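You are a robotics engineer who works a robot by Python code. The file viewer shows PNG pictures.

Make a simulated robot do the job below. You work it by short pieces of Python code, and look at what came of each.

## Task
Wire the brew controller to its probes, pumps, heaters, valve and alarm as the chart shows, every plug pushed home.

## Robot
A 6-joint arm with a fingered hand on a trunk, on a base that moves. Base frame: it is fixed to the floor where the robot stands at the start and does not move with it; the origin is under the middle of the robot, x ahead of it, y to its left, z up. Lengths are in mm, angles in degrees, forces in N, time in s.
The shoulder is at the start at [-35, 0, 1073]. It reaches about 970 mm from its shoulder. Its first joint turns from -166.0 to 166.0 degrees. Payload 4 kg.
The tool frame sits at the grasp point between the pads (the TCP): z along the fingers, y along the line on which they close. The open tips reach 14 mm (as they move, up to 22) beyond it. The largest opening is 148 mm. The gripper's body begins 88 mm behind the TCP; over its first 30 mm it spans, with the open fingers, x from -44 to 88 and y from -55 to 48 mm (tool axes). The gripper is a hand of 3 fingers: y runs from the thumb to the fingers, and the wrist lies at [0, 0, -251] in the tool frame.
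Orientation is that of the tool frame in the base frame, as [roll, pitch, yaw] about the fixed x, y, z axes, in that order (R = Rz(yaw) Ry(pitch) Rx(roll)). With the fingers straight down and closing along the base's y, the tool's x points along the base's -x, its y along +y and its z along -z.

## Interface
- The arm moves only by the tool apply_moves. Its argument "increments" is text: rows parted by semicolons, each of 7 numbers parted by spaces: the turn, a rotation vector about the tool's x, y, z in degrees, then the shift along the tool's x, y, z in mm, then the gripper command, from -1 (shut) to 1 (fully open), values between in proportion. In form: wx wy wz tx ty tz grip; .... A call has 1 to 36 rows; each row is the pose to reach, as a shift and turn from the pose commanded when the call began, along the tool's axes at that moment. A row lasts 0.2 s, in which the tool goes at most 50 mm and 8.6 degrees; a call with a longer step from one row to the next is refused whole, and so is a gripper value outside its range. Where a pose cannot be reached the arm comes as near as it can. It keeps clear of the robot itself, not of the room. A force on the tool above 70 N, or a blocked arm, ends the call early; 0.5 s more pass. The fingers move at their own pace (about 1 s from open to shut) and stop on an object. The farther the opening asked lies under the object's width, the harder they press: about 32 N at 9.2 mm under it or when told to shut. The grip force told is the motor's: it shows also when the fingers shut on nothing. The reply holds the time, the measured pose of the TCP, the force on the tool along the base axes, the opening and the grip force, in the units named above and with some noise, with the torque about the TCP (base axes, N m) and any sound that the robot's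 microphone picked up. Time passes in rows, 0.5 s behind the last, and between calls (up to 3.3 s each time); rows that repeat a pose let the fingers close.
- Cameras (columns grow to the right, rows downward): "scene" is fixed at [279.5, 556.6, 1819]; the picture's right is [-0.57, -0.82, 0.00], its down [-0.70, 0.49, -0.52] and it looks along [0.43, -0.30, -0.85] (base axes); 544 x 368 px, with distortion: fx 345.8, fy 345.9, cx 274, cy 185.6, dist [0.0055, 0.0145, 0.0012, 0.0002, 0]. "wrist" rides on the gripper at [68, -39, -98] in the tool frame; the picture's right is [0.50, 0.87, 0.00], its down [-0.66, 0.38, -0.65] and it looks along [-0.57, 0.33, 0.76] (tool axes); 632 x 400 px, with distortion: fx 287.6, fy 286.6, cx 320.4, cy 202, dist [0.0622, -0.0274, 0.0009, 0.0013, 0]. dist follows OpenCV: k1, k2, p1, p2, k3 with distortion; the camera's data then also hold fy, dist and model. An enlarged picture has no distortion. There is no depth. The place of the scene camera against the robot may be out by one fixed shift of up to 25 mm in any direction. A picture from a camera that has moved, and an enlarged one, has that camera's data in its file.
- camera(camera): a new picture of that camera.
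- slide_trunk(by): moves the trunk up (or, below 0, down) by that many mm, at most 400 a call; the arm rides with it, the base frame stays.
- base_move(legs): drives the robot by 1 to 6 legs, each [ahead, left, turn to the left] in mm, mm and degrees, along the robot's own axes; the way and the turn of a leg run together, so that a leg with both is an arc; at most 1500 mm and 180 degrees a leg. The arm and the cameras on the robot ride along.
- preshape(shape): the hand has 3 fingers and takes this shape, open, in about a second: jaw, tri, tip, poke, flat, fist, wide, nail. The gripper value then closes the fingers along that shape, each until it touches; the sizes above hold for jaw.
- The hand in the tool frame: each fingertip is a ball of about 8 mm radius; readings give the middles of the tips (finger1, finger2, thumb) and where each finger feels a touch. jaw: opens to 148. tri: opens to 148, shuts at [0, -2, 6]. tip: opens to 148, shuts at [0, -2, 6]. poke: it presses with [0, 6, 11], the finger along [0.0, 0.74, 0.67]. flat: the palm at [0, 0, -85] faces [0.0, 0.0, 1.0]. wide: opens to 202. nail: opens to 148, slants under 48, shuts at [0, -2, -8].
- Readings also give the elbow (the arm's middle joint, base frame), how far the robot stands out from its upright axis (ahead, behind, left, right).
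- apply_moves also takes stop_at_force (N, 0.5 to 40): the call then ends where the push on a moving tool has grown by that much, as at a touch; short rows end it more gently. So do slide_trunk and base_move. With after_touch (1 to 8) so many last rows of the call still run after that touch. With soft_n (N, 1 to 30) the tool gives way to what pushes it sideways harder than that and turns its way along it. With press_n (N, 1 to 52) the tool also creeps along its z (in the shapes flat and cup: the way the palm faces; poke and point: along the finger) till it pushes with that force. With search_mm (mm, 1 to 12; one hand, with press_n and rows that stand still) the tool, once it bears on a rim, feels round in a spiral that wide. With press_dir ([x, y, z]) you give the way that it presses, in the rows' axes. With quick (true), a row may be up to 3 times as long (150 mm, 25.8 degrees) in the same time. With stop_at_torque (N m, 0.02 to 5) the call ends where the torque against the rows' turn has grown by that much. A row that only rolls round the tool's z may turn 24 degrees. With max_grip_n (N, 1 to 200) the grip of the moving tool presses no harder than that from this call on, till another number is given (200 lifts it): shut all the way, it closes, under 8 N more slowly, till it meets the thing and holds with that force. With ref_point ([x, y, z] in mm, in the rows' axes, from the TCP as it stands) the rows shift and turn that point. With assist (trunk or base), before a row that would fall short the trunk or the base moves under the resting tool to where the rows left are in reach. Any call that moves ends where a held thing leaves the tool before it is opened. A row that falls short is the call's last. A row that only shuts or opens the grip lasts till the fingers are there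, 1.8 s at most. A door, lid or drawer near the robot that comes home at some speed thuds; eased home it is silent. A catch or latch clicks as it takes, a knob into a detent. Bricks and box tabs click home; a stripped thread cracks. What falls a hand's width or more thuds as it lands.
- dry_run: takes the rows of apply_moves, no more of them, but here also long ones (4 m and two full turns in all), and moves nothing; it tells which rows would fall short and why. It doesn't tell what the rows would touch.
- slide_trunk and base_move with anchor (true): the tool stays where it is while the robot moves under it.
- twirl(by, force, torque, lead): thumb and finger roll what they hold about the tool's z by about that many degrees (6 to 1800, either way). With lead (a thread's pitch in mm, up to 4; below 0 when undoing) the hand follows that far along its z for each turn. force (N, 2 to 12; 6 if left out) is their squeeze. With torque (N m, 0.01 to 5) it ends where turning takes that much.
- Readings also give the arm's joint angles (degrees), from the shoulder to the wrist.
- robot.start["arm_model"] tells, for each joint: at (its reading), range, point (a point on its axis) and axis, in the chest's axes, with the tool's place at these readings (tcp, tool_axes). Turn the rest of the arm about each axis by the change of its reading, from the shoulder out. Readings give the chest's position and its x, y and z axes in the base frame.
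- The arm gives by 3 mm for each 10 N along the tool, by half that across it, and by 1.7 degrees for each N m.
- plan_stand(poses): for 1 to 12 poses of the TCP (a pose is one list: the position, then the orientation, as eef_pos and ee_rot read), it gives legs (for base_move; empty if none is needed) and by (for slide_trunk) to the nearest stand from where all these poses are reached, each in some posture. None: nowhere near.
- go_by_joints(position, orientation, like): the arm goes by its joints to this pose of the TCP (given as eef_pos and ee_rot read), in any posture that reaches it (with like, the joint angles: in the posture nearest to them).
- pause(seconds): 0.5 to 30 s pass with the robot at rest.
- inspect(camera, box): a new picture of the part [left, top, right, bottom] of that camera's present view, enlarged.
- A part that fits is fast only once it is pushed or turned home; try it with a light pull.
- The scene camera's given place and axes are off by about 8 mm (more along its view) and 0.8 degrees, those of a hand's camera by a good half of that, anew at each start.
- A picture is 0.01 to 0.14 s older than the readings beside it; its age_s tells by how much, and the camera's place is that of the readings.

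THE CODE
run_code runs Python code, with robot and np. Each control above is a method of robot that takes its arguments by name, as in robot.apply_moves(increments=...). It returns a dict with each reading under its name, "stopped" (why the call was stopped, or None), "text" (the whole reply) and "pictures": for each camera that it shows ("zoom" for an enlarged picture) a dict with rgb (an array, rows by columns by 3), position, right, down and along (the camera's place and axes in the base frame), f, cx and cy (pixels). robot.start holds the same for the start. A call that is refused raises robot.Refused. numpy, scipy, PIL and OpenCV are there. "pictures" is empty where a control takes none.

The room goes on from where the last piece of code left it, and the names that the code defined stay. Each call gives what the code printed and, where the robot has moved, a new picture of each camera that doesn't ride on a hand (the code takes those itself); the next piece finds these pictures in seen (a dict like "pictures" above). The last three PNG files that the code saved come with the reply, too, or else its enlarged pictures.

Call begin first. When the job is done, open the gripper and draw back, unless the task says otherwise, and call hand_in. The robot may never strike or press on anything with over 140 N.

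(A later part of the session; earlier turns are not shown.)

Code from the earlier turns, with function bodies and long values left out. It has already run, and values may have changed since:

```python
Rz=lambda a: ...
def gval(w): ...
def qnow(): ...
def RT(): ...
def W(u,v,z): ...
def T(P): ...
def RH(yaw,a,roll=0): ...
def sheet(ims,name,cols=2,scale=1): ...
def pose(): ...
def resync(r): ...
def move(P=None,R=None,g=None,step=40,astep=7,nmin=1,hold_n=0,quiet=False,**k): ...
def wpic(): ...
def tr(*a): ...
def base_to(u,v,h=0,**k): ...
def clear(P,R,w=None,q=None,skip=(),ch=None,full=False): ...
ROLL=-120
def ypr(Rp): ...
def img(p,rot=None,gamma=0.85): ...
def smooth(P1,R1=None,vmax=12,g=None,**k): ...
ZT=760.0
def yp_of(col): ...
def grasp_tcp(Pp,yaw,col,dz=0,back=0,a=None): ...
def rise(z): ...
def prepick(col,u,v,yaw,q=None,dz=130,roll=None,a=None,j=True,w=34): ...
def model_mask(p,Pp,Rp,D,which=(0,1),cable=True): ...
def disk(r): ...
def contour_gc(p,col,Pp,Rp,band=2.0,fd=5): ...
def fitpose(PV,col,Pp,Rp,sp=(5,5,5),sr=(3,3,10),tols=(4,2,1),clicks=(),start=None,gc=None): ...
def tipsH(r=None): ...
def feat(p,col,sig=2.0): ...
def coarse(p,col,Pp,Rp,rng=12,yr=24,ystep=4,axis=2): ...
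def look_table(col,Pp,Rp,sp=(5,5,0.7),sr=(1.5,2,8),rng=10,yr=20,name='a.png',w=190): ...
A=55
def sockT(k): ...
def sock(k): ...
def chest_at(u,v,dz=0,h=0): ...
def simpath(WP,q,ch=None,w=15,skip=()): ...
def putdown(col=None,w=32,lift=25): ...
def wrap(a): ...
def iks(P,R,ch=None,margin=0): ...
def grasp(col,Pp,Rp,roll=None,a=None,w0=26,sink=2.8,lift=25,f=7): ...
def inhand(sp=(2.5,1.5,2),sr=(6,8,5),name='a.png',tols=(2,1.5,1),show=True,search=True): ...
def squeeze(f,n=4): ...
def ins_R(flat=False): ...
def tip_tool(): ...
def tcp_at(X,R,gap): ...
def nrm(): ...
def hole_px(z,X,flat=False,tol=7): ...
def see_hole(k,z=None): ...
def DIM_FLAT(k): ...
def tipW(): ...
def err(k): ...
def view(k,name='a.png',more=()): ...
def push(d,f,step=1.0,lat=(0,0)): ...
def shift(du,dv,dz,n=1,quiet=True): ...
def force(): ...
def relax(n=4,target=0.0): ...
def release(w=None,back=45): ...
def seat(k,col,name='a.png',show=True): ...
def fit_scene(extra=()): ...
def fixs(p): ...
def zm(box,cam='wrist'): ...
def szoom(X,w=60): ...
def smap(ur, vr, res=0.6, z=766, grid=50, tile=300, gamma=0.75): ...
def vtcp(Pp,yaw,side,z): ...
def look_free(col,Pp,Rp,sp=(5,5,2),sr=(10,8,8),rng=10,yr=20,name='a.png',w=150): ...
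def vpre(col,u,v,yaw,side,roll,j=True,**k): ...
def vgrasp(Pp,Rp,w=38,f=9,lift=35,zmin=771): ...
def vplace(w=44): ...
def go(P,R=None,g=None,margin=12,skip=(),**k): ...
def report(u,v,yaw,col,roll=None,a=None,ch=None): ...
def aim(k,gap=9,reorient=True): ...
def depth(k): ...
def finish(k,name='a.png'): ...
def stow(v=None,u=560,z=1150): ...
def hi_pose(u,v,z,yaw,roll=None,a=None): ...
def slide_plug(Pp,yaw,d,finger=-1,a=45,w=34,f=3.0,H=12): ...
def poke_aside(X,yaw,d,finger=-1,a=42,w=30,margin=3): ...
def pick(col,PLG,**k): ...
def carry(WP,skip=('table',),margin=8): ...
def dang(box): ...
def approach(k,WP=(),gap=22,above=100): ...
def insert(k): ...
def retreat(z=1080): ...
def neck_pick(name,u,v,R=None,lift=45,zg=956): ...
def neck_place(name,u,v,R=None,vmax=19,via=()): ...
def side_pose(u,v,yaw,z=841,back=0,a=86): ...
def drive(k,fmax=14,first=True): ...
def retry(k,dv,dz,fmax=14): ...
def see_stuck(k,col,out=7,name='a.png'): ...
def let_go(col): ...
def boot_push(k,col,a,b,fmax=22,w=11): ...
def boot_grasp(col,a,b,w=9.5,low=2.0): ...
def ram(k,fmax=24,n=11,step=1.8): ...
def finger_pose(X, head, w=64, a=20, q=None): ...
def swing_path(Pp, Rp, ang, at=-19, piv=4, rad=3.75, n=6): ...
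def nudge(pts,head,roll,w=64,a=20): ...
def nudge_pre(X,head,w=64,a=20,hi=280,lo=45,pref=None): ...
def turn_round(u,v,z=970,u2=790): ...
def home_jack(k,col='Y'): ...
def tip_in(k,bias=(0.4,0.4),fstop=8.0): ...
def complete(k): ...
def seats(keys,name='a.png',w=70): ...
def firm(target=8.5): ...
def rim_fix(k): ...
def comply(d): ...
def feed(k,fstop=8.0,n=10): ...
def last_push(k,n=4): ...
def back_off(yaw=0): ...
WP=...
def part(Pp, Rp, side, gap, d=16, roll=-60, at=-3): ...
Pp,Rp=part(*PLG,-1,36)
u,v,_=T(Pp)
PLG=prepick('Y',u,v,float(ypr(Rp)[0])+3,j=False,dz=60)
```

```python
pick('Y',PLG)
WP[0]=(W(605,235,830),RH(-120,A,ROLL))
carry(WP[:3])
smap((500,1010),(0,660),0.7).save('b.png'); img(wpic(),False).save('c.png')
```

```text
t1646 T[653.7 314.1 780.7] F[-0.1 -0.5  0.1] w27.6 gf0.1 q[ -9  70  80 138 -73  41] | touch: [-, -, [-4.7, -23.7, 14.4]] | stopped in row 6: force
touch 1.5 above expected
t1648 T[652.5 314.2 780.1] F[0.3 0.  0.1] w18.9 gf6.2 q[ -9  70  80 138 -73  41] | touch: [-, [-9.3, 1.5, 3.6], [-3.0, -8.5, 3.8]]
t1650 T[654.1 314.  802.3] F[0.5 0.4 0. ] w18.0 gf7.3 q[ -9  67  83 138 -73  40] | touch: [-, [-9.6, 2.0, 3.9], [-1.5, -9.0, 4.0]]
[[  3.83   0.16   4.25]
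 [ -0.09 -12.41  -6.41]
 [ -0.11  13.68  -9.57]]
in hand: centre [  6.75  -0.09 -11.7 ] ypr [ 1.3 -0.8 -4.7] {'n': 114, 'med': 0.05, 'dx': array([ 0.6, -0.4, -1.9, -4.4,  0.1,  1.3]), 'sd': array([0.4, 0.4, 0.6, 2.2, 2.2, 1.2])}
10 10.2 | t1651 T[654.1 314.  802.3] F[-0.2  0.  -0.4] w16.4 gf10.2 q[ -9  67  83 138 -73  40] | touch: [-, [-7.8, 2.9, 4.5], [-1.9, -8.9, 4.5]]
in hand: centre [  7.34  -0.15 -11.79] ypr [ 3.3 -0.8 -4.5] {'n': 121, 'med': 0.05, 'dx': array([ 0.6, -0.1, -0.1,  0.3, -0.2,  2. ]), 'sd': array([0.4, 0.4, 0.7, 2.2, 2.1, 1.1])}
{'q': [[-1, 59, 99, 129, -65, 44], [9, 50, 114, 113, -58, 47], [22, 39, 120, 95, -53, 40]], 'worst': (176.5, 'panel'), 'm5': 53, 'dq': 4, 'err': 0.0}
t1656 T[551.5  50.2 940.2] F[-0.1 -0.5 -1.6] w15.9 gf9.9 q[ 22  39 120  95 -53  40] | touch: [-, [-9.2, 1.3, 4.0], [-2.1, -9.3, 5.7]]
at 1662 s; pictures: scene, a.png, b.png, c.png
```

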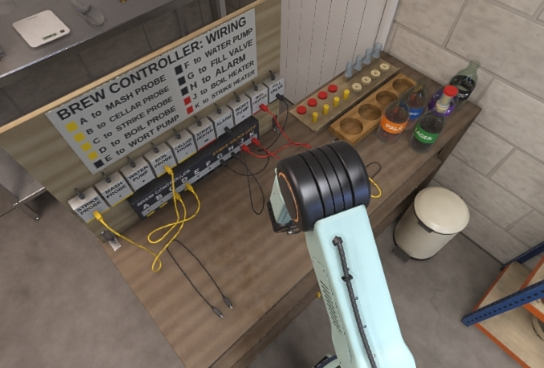

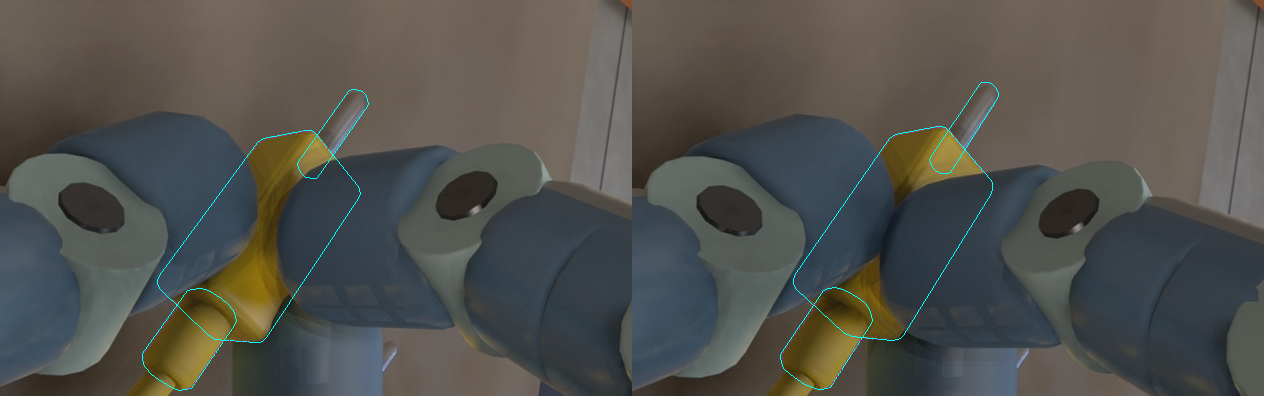

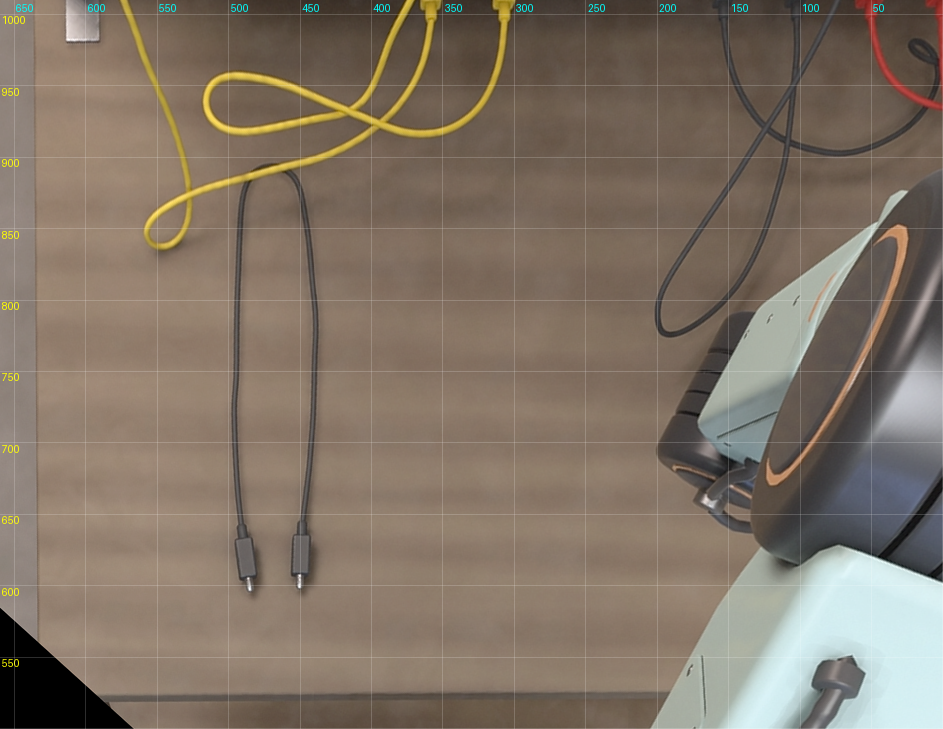

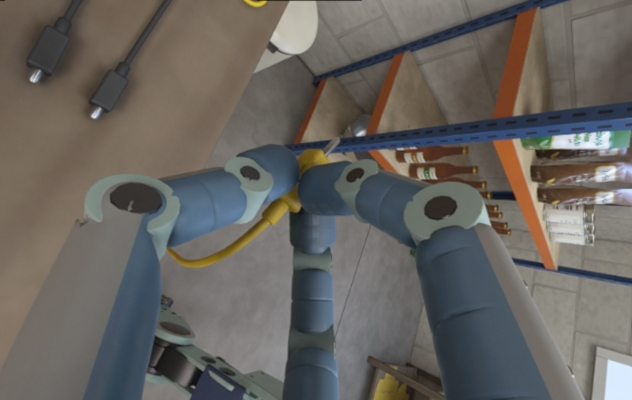

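```python
img(szoom(W(520,100,500),140),False).save('a.png')
WP=[(W(480,40,960),RH(-100,A,ROLL)),(W(480,20,1200),RH(-95,A,ROLL)),(W(485,20,1385),RH(-95,A,ROLL)),(W(690,120,1385),RH(-75,A,ROLL))]
print(simpath(WP,qnow(),skip=('table',)))
```

```text
{'q': [[28, 32, 135, 78, -51, 51], [34, -3, 129, 107, -46, -6], [35, -11, 105, 129, -61, -42], [13, 2, 89, 127, -64, -41]], 'worst': (265.7, 'board'), 'm5': 46, 'dq': 7, 'err': 0.0}
at 1665 s; pictures: a.png
```

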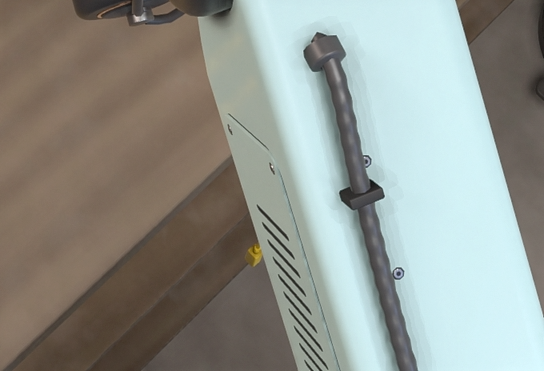

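```python
r=move(W(455,40,960),RH(-98,A,ROLL),step=8,stop_at_force=4)
if not r['stopped']: r=move(W(455,25,1200),RH(-95,A,ROLL),step=8,stop_at_force=4)
ims=[img(szoom(W(500,80,700),160),False)]
if not r['stopped']: r=move(W(460,20,1390),RH(-95,A,ROLL),step=8,stop_at_force=4)
ims+=[img(szoom(W(500,80,800),160),False),img(wpic(),False)]; sheet(ims,'a.png')
```

```text
t1673 T[454.7  38.6 958.7] F[-0.   0.7 -0.2] w15.5 gf9.9 q[ 31  31 140  70 -51  56] | touch: [[-3.0, 3.4, 6.7], [-8.9, 2.1, 3.8], [-3.0, -8.6, 5.0]]
t1683 T[ 455.5   24.9 1200.8] F[-1.3 -0.9 -0.5] w15.2 gf9.9 q[ 36  -6 132 107 -45  -7] | touch: [[-2.5, 4.2, 7.4], [-8.1, 3.1, 4.3], [-3.3, -9.6, 5.0]]
t1691 T[ 460.8   20.1 1391. ] F[ 0.7  0.  -0.5] w16.0 gf9.1 q[ 38 -14 107 130 -60 -45] | touch: [[-4.2, 3.7, 5.7], [-7.8, 1.4, 4.7], [-3.2, -8.3, 5.5]]
at 1692 s; pictures: scene, a.png
```

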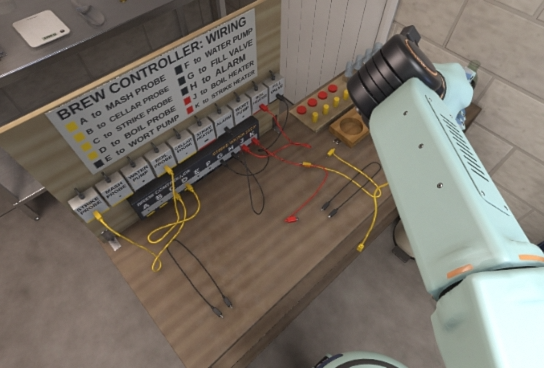

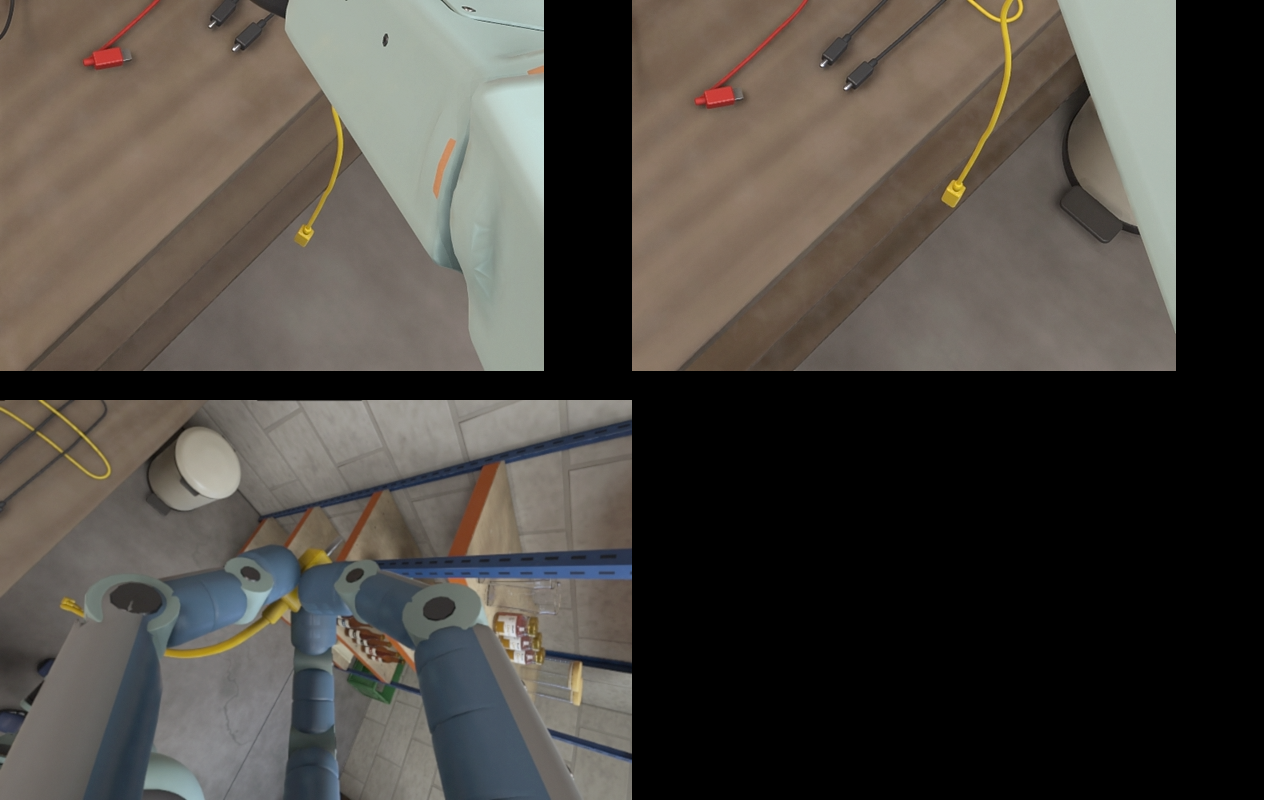

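```python
R=RH(-65,A,ROLL)
print(simpath([(W(600,150,1385),RH(-80,A,ROLL)),(W(715,190,1380),R),(W(715,220,1335),R),(W(715,390,1255),R)],qnow()))
smooth(W(600,150,1385),RH(-80,A,ROLL),vmax=14); smooth(W(715,190,1380),R,vmax=14); resync(robot.pause(seconds=1.5))
smooth(W(715,220,1335),R,vmax=12)
go(W(715,390,1255),R,step=15)
img(wpic(),False).save('b.png'); smap((540,1010),(0,660),0.7).save('a.png')
```

```text
{'q': [[9, -10, 103, 125, -70, -35], [4, 0, 93, 126, -62, -41], [0, 0, 100, 122, -61, -31], [-24, 8, 103, 120, -75, -8]], 'worst': (244.1, 'board'), 'm5': 61, 'dq': 5, 'err': 0.0}
t1697 T[ 600.6  149.6 1382.9] F[-0.6 -0.5 -0.3] w16.0 gf10.2 q[  9  -9 102 125 -70 -35] | touch: [[-3.9, 5.0, 6.4], [-9.0, 3.1, 4.0], [-3.8, -7.9, 5.7]]
t1700 T[ 714.6  189.9 1380.8] F[-0.3  0.1 -0.6] w15.9 gf10.3 q[  4   0  93 126 -62 -41] | touch: [[-4.9, 3.1, 5.4], [-9.2, 3.1, 4.0], [-2.2, -8.6, 5.0]]
t1703 T[ 716.2  219.5 1334.6] F[ 0.1  0.3 -0.6] w15.4 gf9.9 q[  0   0 100 122 -62 -31] | touch: [[-3.4, 4.2, 7.1], [-8.3, 1.8, 4.2], [-2.8, -8.9, 5.3]]
t1706 T[ 713.5  391.  1255.4] F[ 0.3  0.4 -0.4] w16.0 gf10.0 q[-24   8 103 120 -75  -8] | touch: [[-3.9, 3.6, 6.3], [-8.9, 1.7, 3.7], [-3.0, -9.9, 4.3]]
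at 1707 s; pictures: scene, b.png, a.png
```

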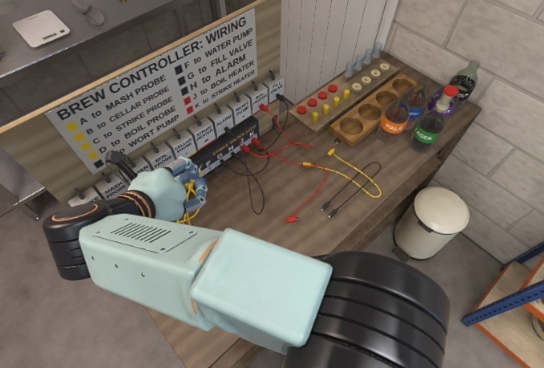

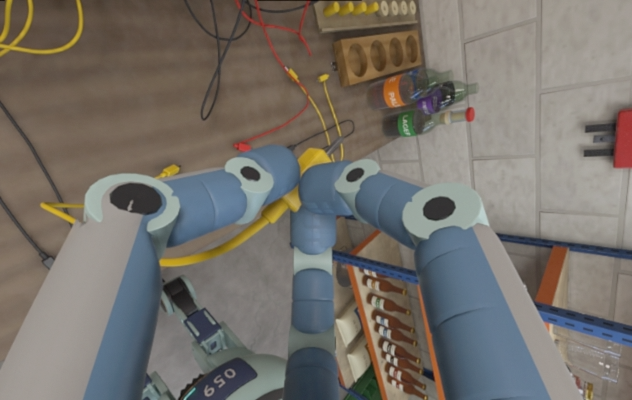

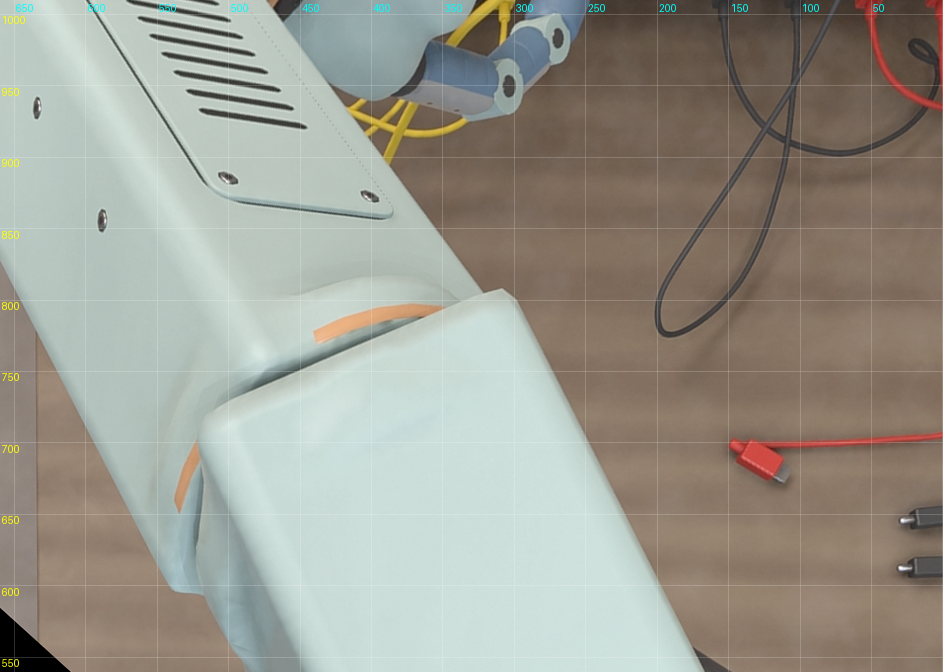

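```python
carry([(W(760,420,1120),RH(-40,A,ROLL))])
base_to(229,455,anchor=True)
carry([(W(830,460,1020),RH(-3,A,ROLL))])
im=inhand(show=False)
approach('A',[(W(905,464,965),RH(0,A,ROLL))],above=75)
```

```text
{'q': [[-21, 15, 120, 95, -48, 8]], 'worst': (229.0, 'panel'), 'm5': 48, 'dq': 7, 'err': 0.0}
t1708 T[ 757.   419.9 1118.9] F[-0.2  0.  -0.7] w16.0 gf9.7 q[-22  15 120  95 -48   8] | touch: [[-2.9, 4.4, 5.1], [-8.3, 1.8, 3.6], [-3.2, -10.2, 5.5]]
base [224.3 454.1   0. ] None t1710 T[ 757.4  422.6 1119.9] F[ 1.3  0.6 -1. ] w16.0 gf10.0 q[-15  13 124  88 -43  10] | touch: [[-3.9, 3.3, 5.0], [-7.9, 2.3, 4.0], [-3.6, -9.5, 5.6]]
{'q': [[-2, 27, 123, 9, -30, 55]], 'worst': (142.0, 'panel'), 'm5': 30, 'dq': 13, 'err': 0.0}
t1713 T[ 829.7  460.1 1018. ] F[-0.3 -0.7  0.5] w16.1 gf10.3 q[ -2  27 123   9 -30  55] | touch: [-, [-8.2, 2.1, 4.1], [-3.7, -8.9, 4.1]]
in hand: centre [  8.6    0.32 -10.22] ypr [  0.6 -14.1   0.4] {'n': 86, 'med': 0.08, 'dx': array([  1.3,   0.3,   1.6,   4.5, -13.1,  -3.1]), 'sd': array([0.4, 0.4, 0.6, 3.9, 3.4, 1.1])}
{'q': [[-1, 40, 108, 2, -28, 59], [-1, 46, 94, 11, -6, 50], [-1, 57, 88, 6, -10, 55]], 'worst': (32.8, 'panel'), 'm5': 6, 'dq': 7, 'err': 0.0}
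t1717 T[936.7 463.4 841. ] F[-0.3  0.  -0.7] w16.7 gf10.1 q[ -1  56  88   4 -10  57] | touch: [-, [-7.6, 2.0, 4.1], [-1.5, -8.6, 5.1]]
in hand: centre [ 8.11  0.62 -9.44] ypr [  1.6 -16.   -4.8] {'n': 96, 'med': 0.06, 'dx': array([-0.3,  0.3,  0.9, -5. , -2. ,  0.9]), 'sd': array([0.3, 0.4, 0.7, 2.4, 2. , 1. ])}
hole A [ 0.   -0.37  0.26] area 9.0
at 1717 s; pictures: scene, b.png
```

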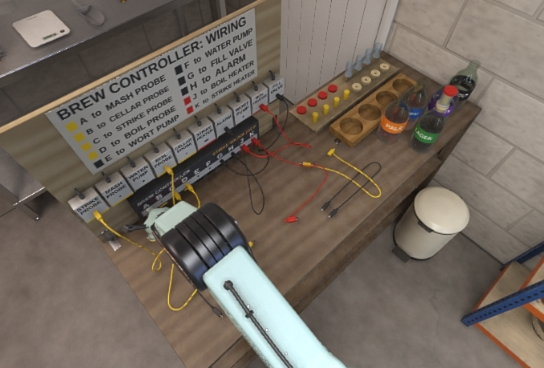

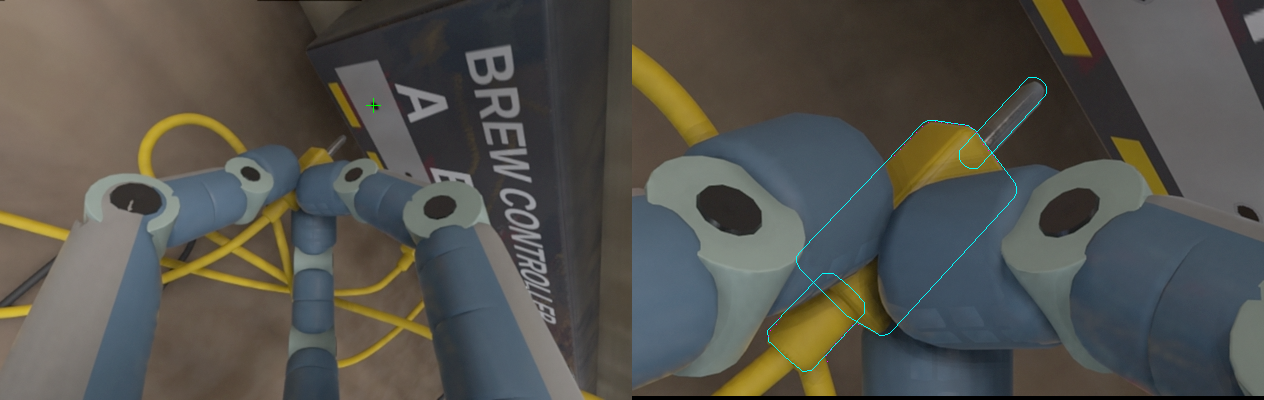

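```python
Ri=ins_R(False)
for v0 in (454,360,560):
    ch=chest_at(229,v0); Pk=tcp_at(sock('A'),Ri,-8); print(v0,[q.round() for q in iks(Pk,Ri,ch)],clear(Pk,Ri,16,full=True))
shift(-12,0,25,n=1)
base_to(229,365,anchor=True)
Ri=ins_R(False); go(tcp_at(sock('A'),Ri,22),Ri,skip=('table',),margin=8,step=10); im=inhand(show=False); see_hole('A')
ok=tip_in('A',bias=(0.3,0.5),fstop=5.5)
```

```text
454 [array([-2., 59., 79., 41., -3., 21.]), array([  -2.,   59.,   79., -140.,    3., -159.])] {'panel': 1, 'board': 29}
360 [array([-10.,  61.,  77.,  88.,  -8., -20.]), array([-10.,  61.,  77., -92.,   8., 161.])] {'panel': 1, 'board': 29}
560 [array([  9.,  60.,  77., 104.,   5., -50.]), array([  9.,  60.,  77., -76.,  -5., 130.])] {'panel': 1, 'board': 29}
base [229.5 365.3  -0.3] None t1721 T[923.4 463.8 867. ] F[-1.1  0.2 -0.1] w17.1 gf10.0 q[-10  52  91  39 -12  29] | touch: [-, [-9.0, 2.3, 4.6], [-2.8, -9.9, 4.2]]
t1722 T[937.8 463.6 838. ] F[-0.4  0.1 -0.2] w17.1 gf9.7 q[-10  57  85  57 -10  12] | touch: [-, [-9.2, 1.2, 4.3], [-3.1, -10.7, 4.4]]
in hand: centre [ 7.64  1.05 -9.21] ypr [  1.2 -15.5  -5.1] {'n': 97, 'med': 0.04, 'dx': array([-0.4,  0.4,  0.4, -0.4,  0.6, -0.4]), 'sd': array([0.3, 0.3, 0.7, 2.4, 2.1, 0.9])}
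hole A [ 0.   -0.52 -1.74] area 8.5
in hand: centre [ 7.64  1.08 -9.21] ypr [  1.3 -15.6  -5. ] {'n': 101, 'med': 0.05, 'dx': array([-0. ,  0. ,  0. ,  0.2, -0.2,  0.2]), 'sd': array([0.2, 0.2, 0.5, 1.9, 1.4, 0.6])}
hole A [ 0.   -0.01 -0.98] area 7.3
aim err [9.12 0.3  0.56]
t1727 T[959.6 464.8 838.2] F[-0.8  0.6 -0.7] w17.3 gf9.9 q[-10  60  80  66  -8   2] | touch: [[-3.5, 3.3, 4.9], [-9.0, 2.0, 3.9], [-3.2, -9.7, 5.3]] | stopped in row 8: force
touch d-0.8
['d-0.9 F2.5/0.1/0.2', 'd1.3 F5.5/0.5/0.7'] RIM
at 1728 s; pictures: scene, a.png
```

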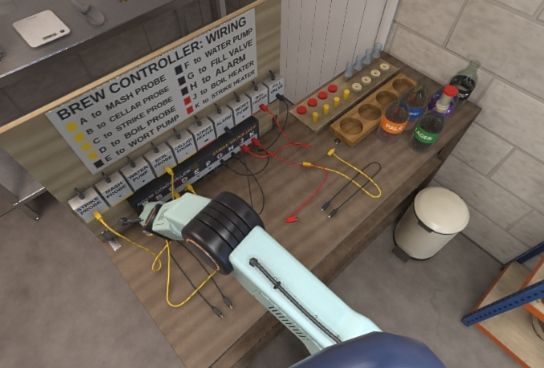

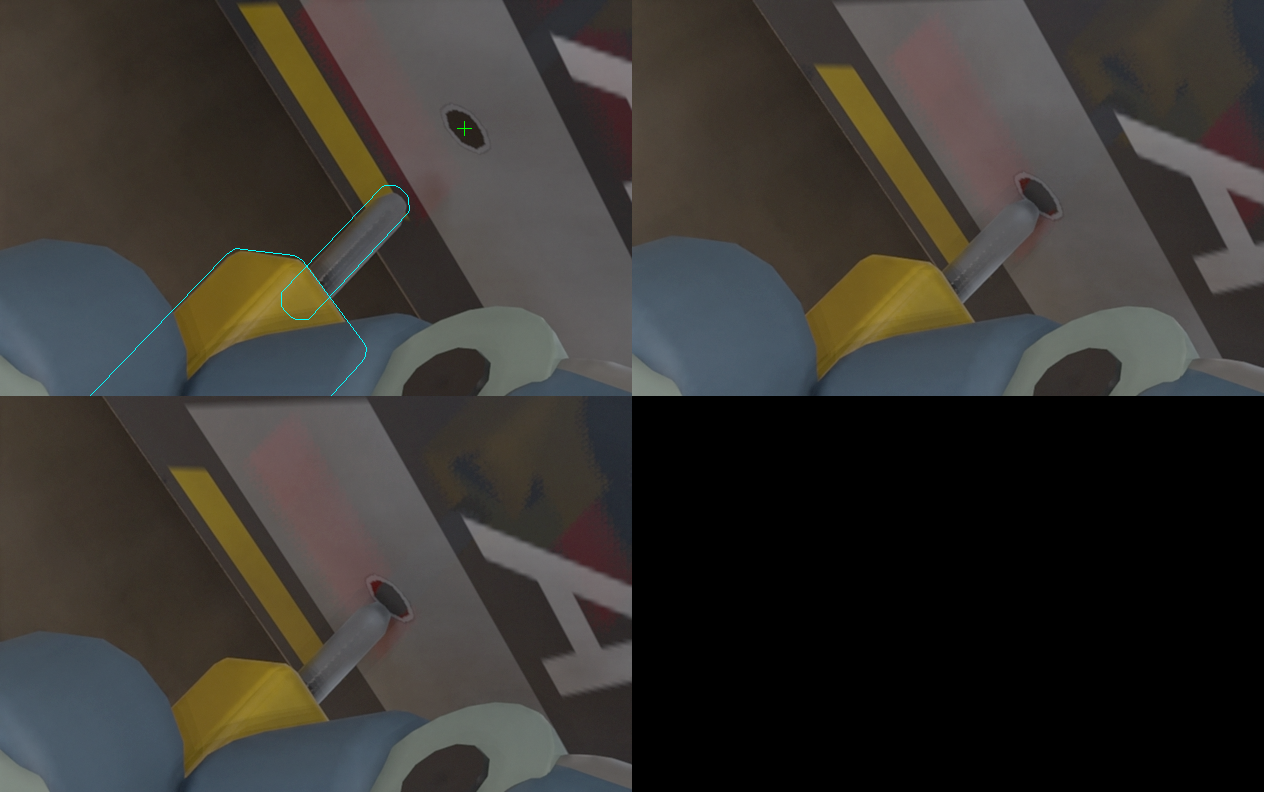

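```python
def again(k,dv,dz,fstop=8):
    shift(-(2.5+0.45*max(0,-force()[0])),0,0,n=1); shift(0,dv,dz,n=1); im=view(k,None)[0]; push(8,2.0); im2=view(k,None)[0]; print('touch d%.1f'%depth(k))
    ok=feed(k,fstop); sheet([im,im2,view(k,None)[0]],'a.png'); return ok
ok=again('A',0.3,2.0,5.5)
```

```text
t1732 T[962.1 463.2 842.7] F[-0.2  0.1  0.2] w16.2 gf10.6 q[-10  60  79  70  -8  -3] | touch: [-, [-8.6, 2.5, 3.9], [-2.4, -10.4, 5.0]] | stopped in row 7: force
touch d1.7
['d2.2 F2.3/-0.0/0.1', 'd3.6 F4.1/0.4/0.9', 'd4.8 F2.2/0.6/0.5', 'd6.9 F3.8/0.4/0.5', 'd7.3 F4.7/0.9/0.8', 'd9.2 F7.1/0.6/0.5']
at 1736 s; pictures: scene, a.png
```

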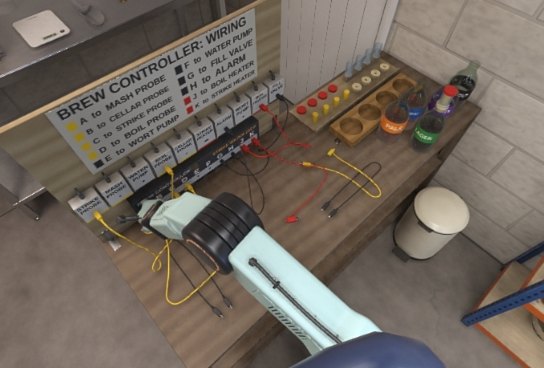

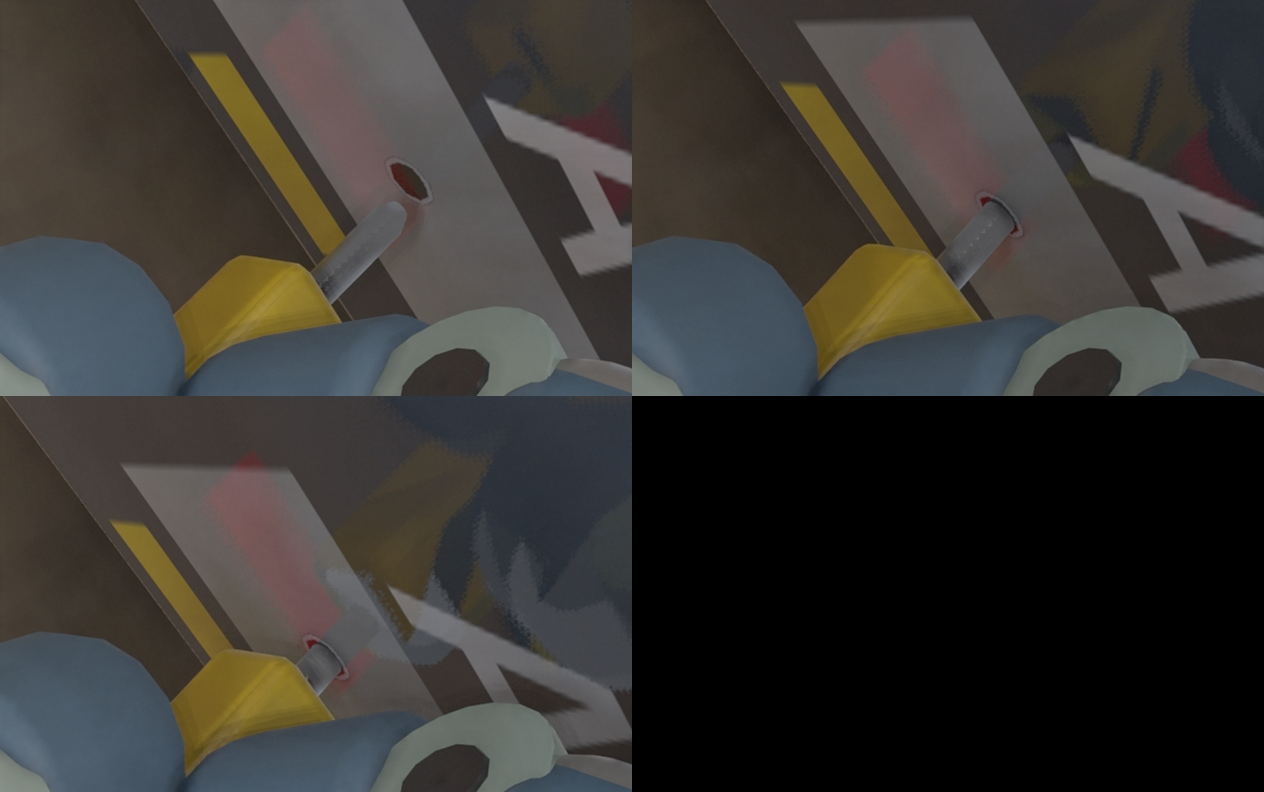

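```python
print(home_jack('A','Y'))
```

```text
[-0.3  0.7 -0.4]
stuck [-19.22   0.17   0.73] [ 2.  -0.5 -1.6] {'n': 288, 'med': 0.1, 'dx': array([ 2.5,  0.3,  0.7, -1.6, -0.6,  1.7]), 'sd': array([0.4, 0.3, 0.6, 1.3, 1.1, 0.7])} tip [8.27 1.13 0.99]
t1747 T[948.6 464.2 834.8] F[-3.8 -0.2  0.8] w13.6 gf9.6 q[-10  61  90  16 -32  51] | touch: [[1.2, -0.5, 5.1], [-4.1, 1.2, 5.0], [-3.2, -4.9, 4.9]] [-3.8 -0.1  0.8]
[[3.5, 0.7, 3.5], [-0.4, -9.0, -5.3], [-0.7, 8.9, -5.8]]
rear off axis [45.5  1.3  0.4]
x1.8 F4.1/-0.3/2.0 g2 ; x3.0 F6.7/-0.1/0.8 g2 ; x3.6 F8.3/-0.4/1.3 g4 ; x3.9 F12.1/0.3/1.9 g4 ; x8.7 F8.5/-0.2/1.2 g2 SNAP ; x8.2 F8.9/-0.2/1.2 g1 ; x9.3 F10.6/-0.5/1.1 g3
[[7.2, 1.1, 5.3], [1.2, -10.6, -7.0], [0.9, 9.6, -6.2]]
t1764 T[923.9 465.6 866.1] F[0.  0.  0.3] w29.7 gf0.0 q[-11  55  98  17 -34  51]
seat gap 1.1 [ 0.7 -1.3  1.9] {'n': 292, 'med': 0.11, 'dx': array([-1.1,  0.1, -0.4,  1.9, -1.3,  0.4]), 'sd': array([0.4, 0.2, 0.5, 1.2, 0.8, 0.4])}
True
at 1764 s; pictures: scene, b.png, c.png
```

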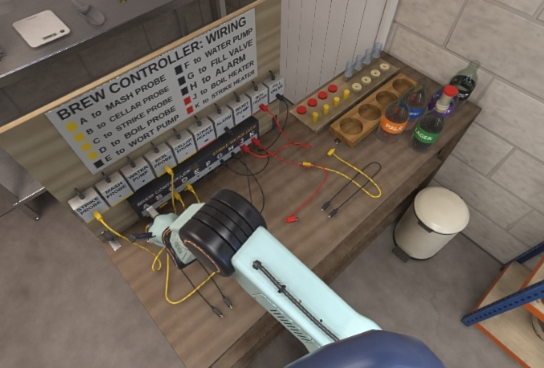

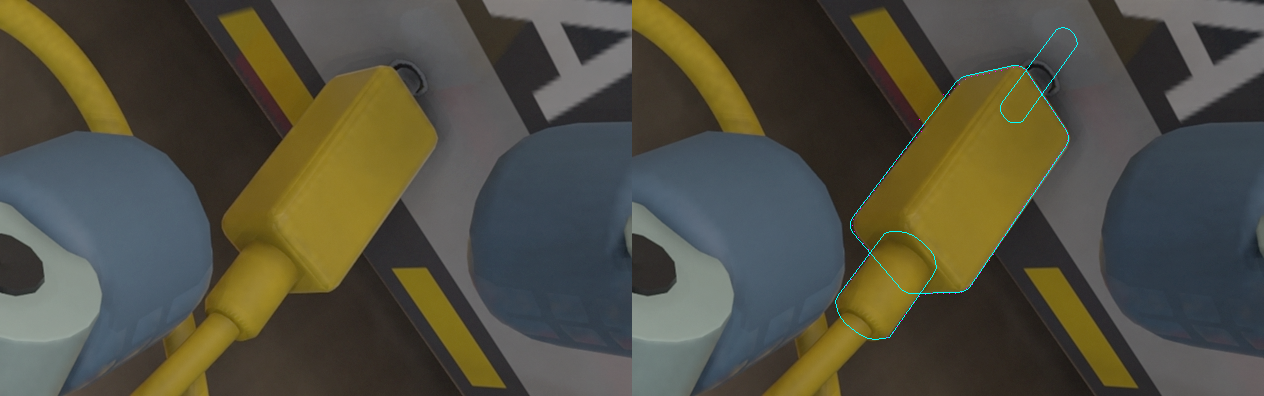

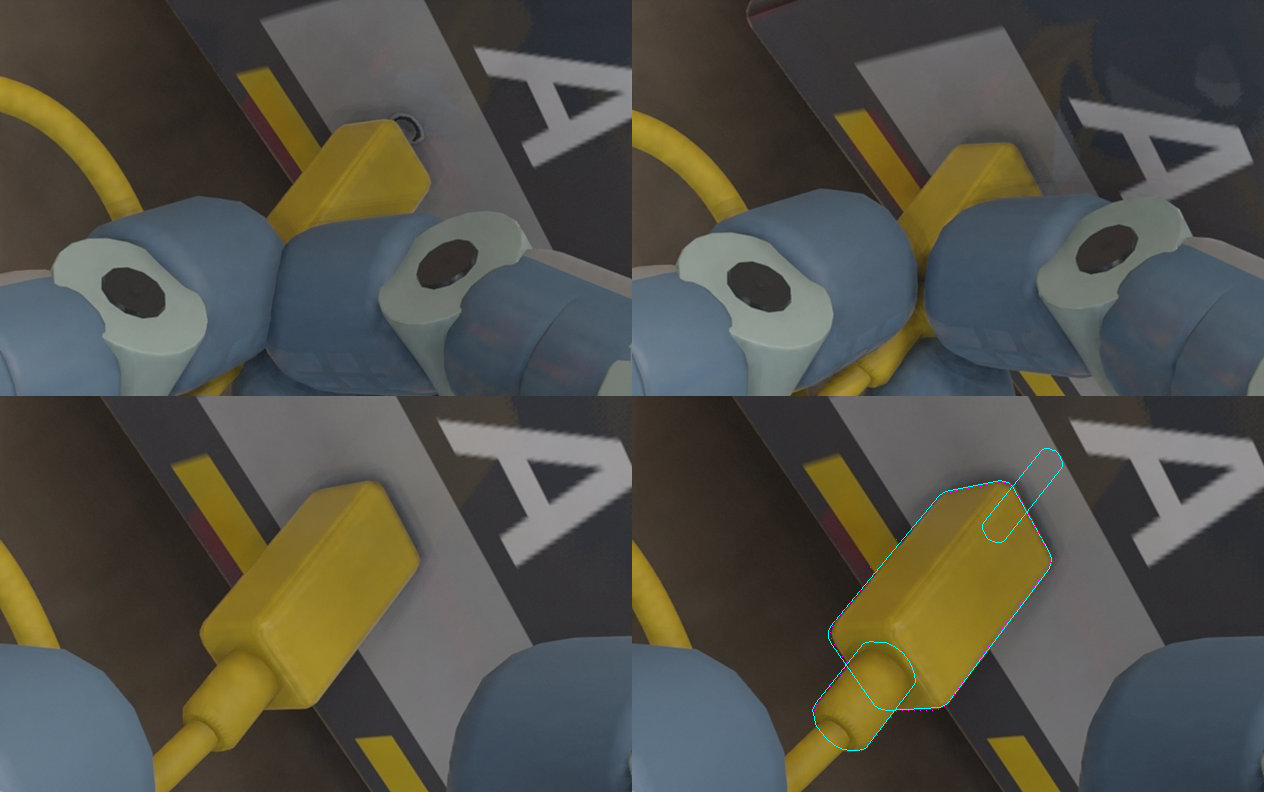

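```python
back_off(); stow()
smap((540,1010),(0,660),0.55).save('a.png'); img(szoom(W(870,450,850),150),False).save('b.png')
```

```text
goj [50. 19. 90.  4. 68.  8.] (173.3, 'panel') t1769 T[ 560.4  -14.7 1149.7] F[-0.1 -0.1  0.1] w29.8 gf0.0 q[50 19 90  4 68  8]
at 1769 s; pictures: scene, a.png, b.png
```

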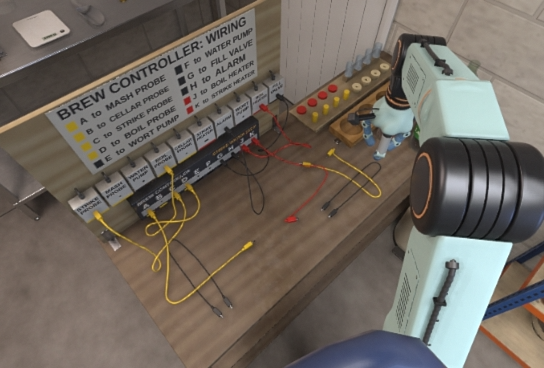

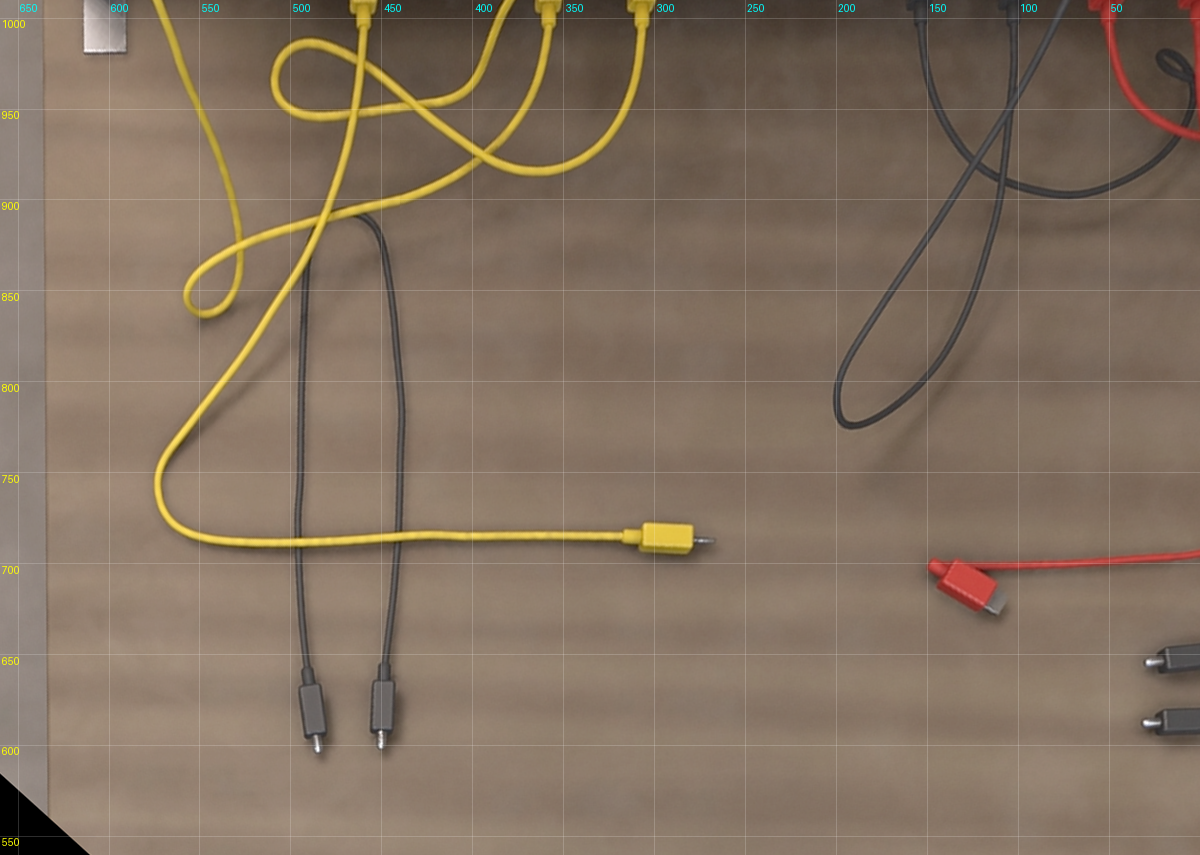

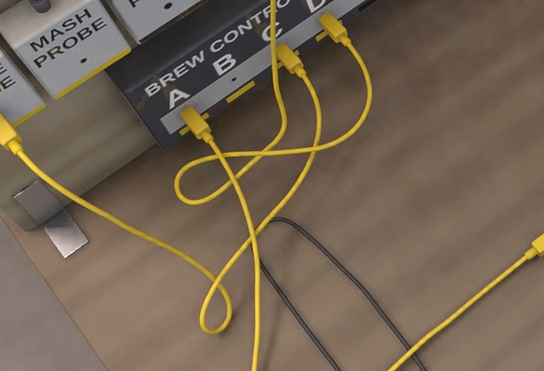

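```python
base_to(230,440)
report(713,293,-93,'Y')
hi_pose(690,300,1020,-85)
PLG=prepick('Y',713,293,-93,j=False,dz=90)
```

```text
base [232.4 441.1  -0.1] None t1771 T[ 561.8   60.3 1149.3] F[-0.6 -0.7 -0.3] w29.8 gf0.2 q[50 19 90  4 68  8]
150 [ -9.  47. 101. 117. -65.  30.] {}
150 [  -9.   47.  101.  -63.   65. -150.] {}
0 [ -7.  67.  91. 111. -60.  40.] {}
0 [  -7.   67.   91.  -69.   60. -140.] {}
goj [ -8.  31. 114. 111. -62.  25.] (114.6, 'panel') t1775 T[ 690.3  301.3 1019.7] F[-0.8  0.3 -0.4] w30.2 gf0.1 q[ -8  31 114 111 -62  26]
t1777 T[713.2 308.8 801.1] F[ 0.2 -0.2  0.1] w34.8 gf0.1 q[ -8  64  92 112 -61  39]
plug [713.14 294.95 766.31] [-92.3  -0.6  -0.6] {'n': 175, 'med': 0.06, 'dx': array([-0.5,  0.3,  0.5, -0.6, -0.6,  0.7]), 'sd': array([0.3, 0.3, 0.5, 1.1, 1.1, 0.6])} 0.7
at 1778 s; pictures: scene, a.png
```

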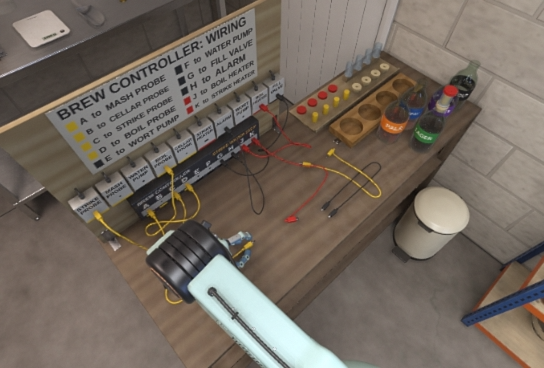

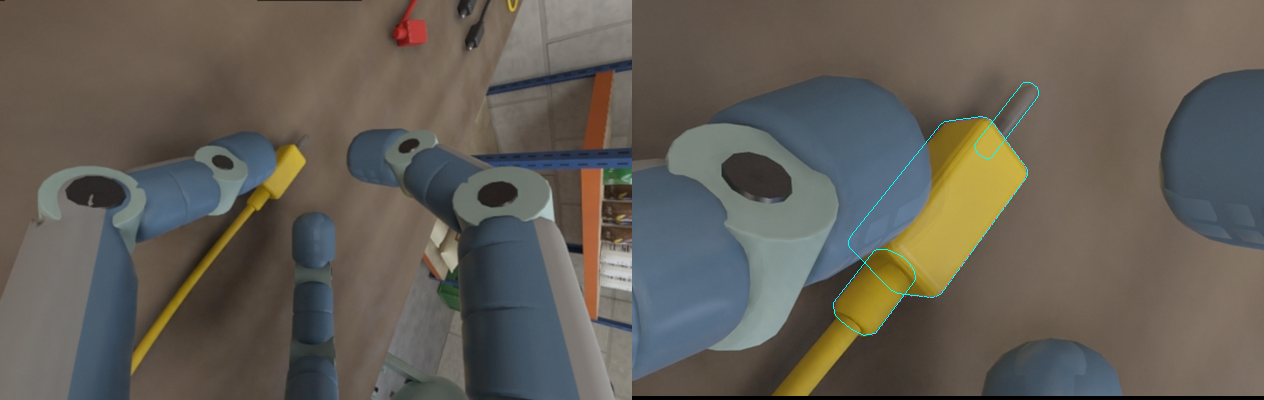

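```python
pick('Y',PLG)
carry([(W(720,360,920),RH(-75,A,ROLL)),(W(770,520,1030),RH(-25,A,ROLL)),(W(840,530,1020),RH(-5,A,ROLL))])
im=inhand(show=False); Ri=ins_R(False); print(iks(tcp_at(sock('MASH'),Ri,-14),Ri))
approach('MASH',above=15)
```

```text
t1781 T[713.  300.4 781.7] F[0.  0.3 1. ] w27.0 gf0.0 q[ -7  67  91 110 -60  40] | touch: [-, -, [-5.0, -21.1, 15.7]] | stopped in row 7: force
touch 2.5 above expected
t1782 T[713.5 299.3 778. ] F[-0.1  0.1  0.3] w18.4 gf5.6 q[ -7  67  91 110 -60  41] | touch: [-, [-8.0, 2.2, 3.6], [-3.1, -9.9, 6.0]]
t1784 T[713.  300.  800.5] F[ 1.2 -0.3  0.7] w15.8 gf6.4 q[ -7  64  94 111 -60  40] | touch: [-, [-7.7, 3.5, 4.8], [-2.6, -9.1, 4.8]]
[[  4.91   0.95   4.92]
 [  0.98 -11.83  -7.15]
 [ -0.51  11.76  -8.22]]
in hand: centre [  6.39  -0.04 -10.96] ypr [ 1.6 -0.4 -4.4] {'n': 99, 'med': 0.04, 'dx': array([ 0.8,  0. , -0. , -3.8,  0.1,  1.5]), 'sd': array([0.4, 0.4, 0.7, 2.3, 2.3, 1.2])}
10 9.7 | t1785 T[712.9 300.  800.2] F[ 0.1 -0.2 -0.1] w15.5 gf9.7 q[ -7  64  94 111 -60  40] | touch: [-, [-8.0, 2.7, 3.8], [-2.3, -8.4, 5.0]]
in hand: centre [  6.4    0.03 -10.76] ypr [ 2.9 -0.6 -4.6] {'n': 104, 'med': 0.03, 'dx': array([ 0. ,  0.1,  0.2, -0.2, -0.3,  1.3]), 'sd': array([0.5, 0.4, 0.7, 2.3, 2.4, 1.2])}
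{'q': [[-15, 45, 111, 102, -58, 37], [-25, 25, 125, 70, -44, 29], [-15, 29, 120, 34, -31, 41]], 'worst': (132.0, 'panel'), 'm5': 31, 'dq': 10, 'err': 0.0}
t1791 T[ 840.4  529.3 1021.7] F[ 0.2  0.3 -0.2] w14.4 gf10.0 q[-14  28 120  34 -31  41] | touch: [-, [-7.7, 2.2, 5.2], [-2.5, -10.0, 5.2]]
in hand: centre [  6.69   0.27 -11.07] ypr [ 1.1 -5.2 -1.5] {'n': 96, 'med': 0.07, 'dx': array([ 0.3,  0.2, -0.3,  3. , -4.5, -2. ]), 'sd': array([0.5, 0.4, 0.7, 2.5, 2.9, 1.4])}
[array([ -6.98,  44.83,  89.27,  37.53, -10.68,  27.54]), array([  -6.98,   44.83,   89.3 , -142.53,   10.69, -152.39])]
{'q': [[-8, 38, 101, 28, -15, 37], [-7, 41, 98, 28, -15, 38]], 'worst': (33.8, 'panel'), 'm5': 15, 'dq': 5, 'err': 0.0}
t1794 T[939.2 505.8 974.3] F[ 0.1 -0.5 -0.3] w14.9 gf9.9 q[ -7  41  98  27 -15  38] | touch: [-, [-8.6, 2.9, 4.7], [-2.8, -9.2, 4.8]]
in hand: centre [  6.53   0.06 -11.16] ypr [ 0.7 -5.9 -1.5] {'n': 96, 'med': 0.03, 'dx': array([-0.2, -0.2, -0.1, -0. , -0.7, -0.5]), 'sd': array([0.4, 0.4, 0.7, 2.3, 2.5, 1.3])}
hole MASH [ 0.   -0.33 -0.39] area 10.5
at 1795 s; pictures: scene, a.png, b.png
```

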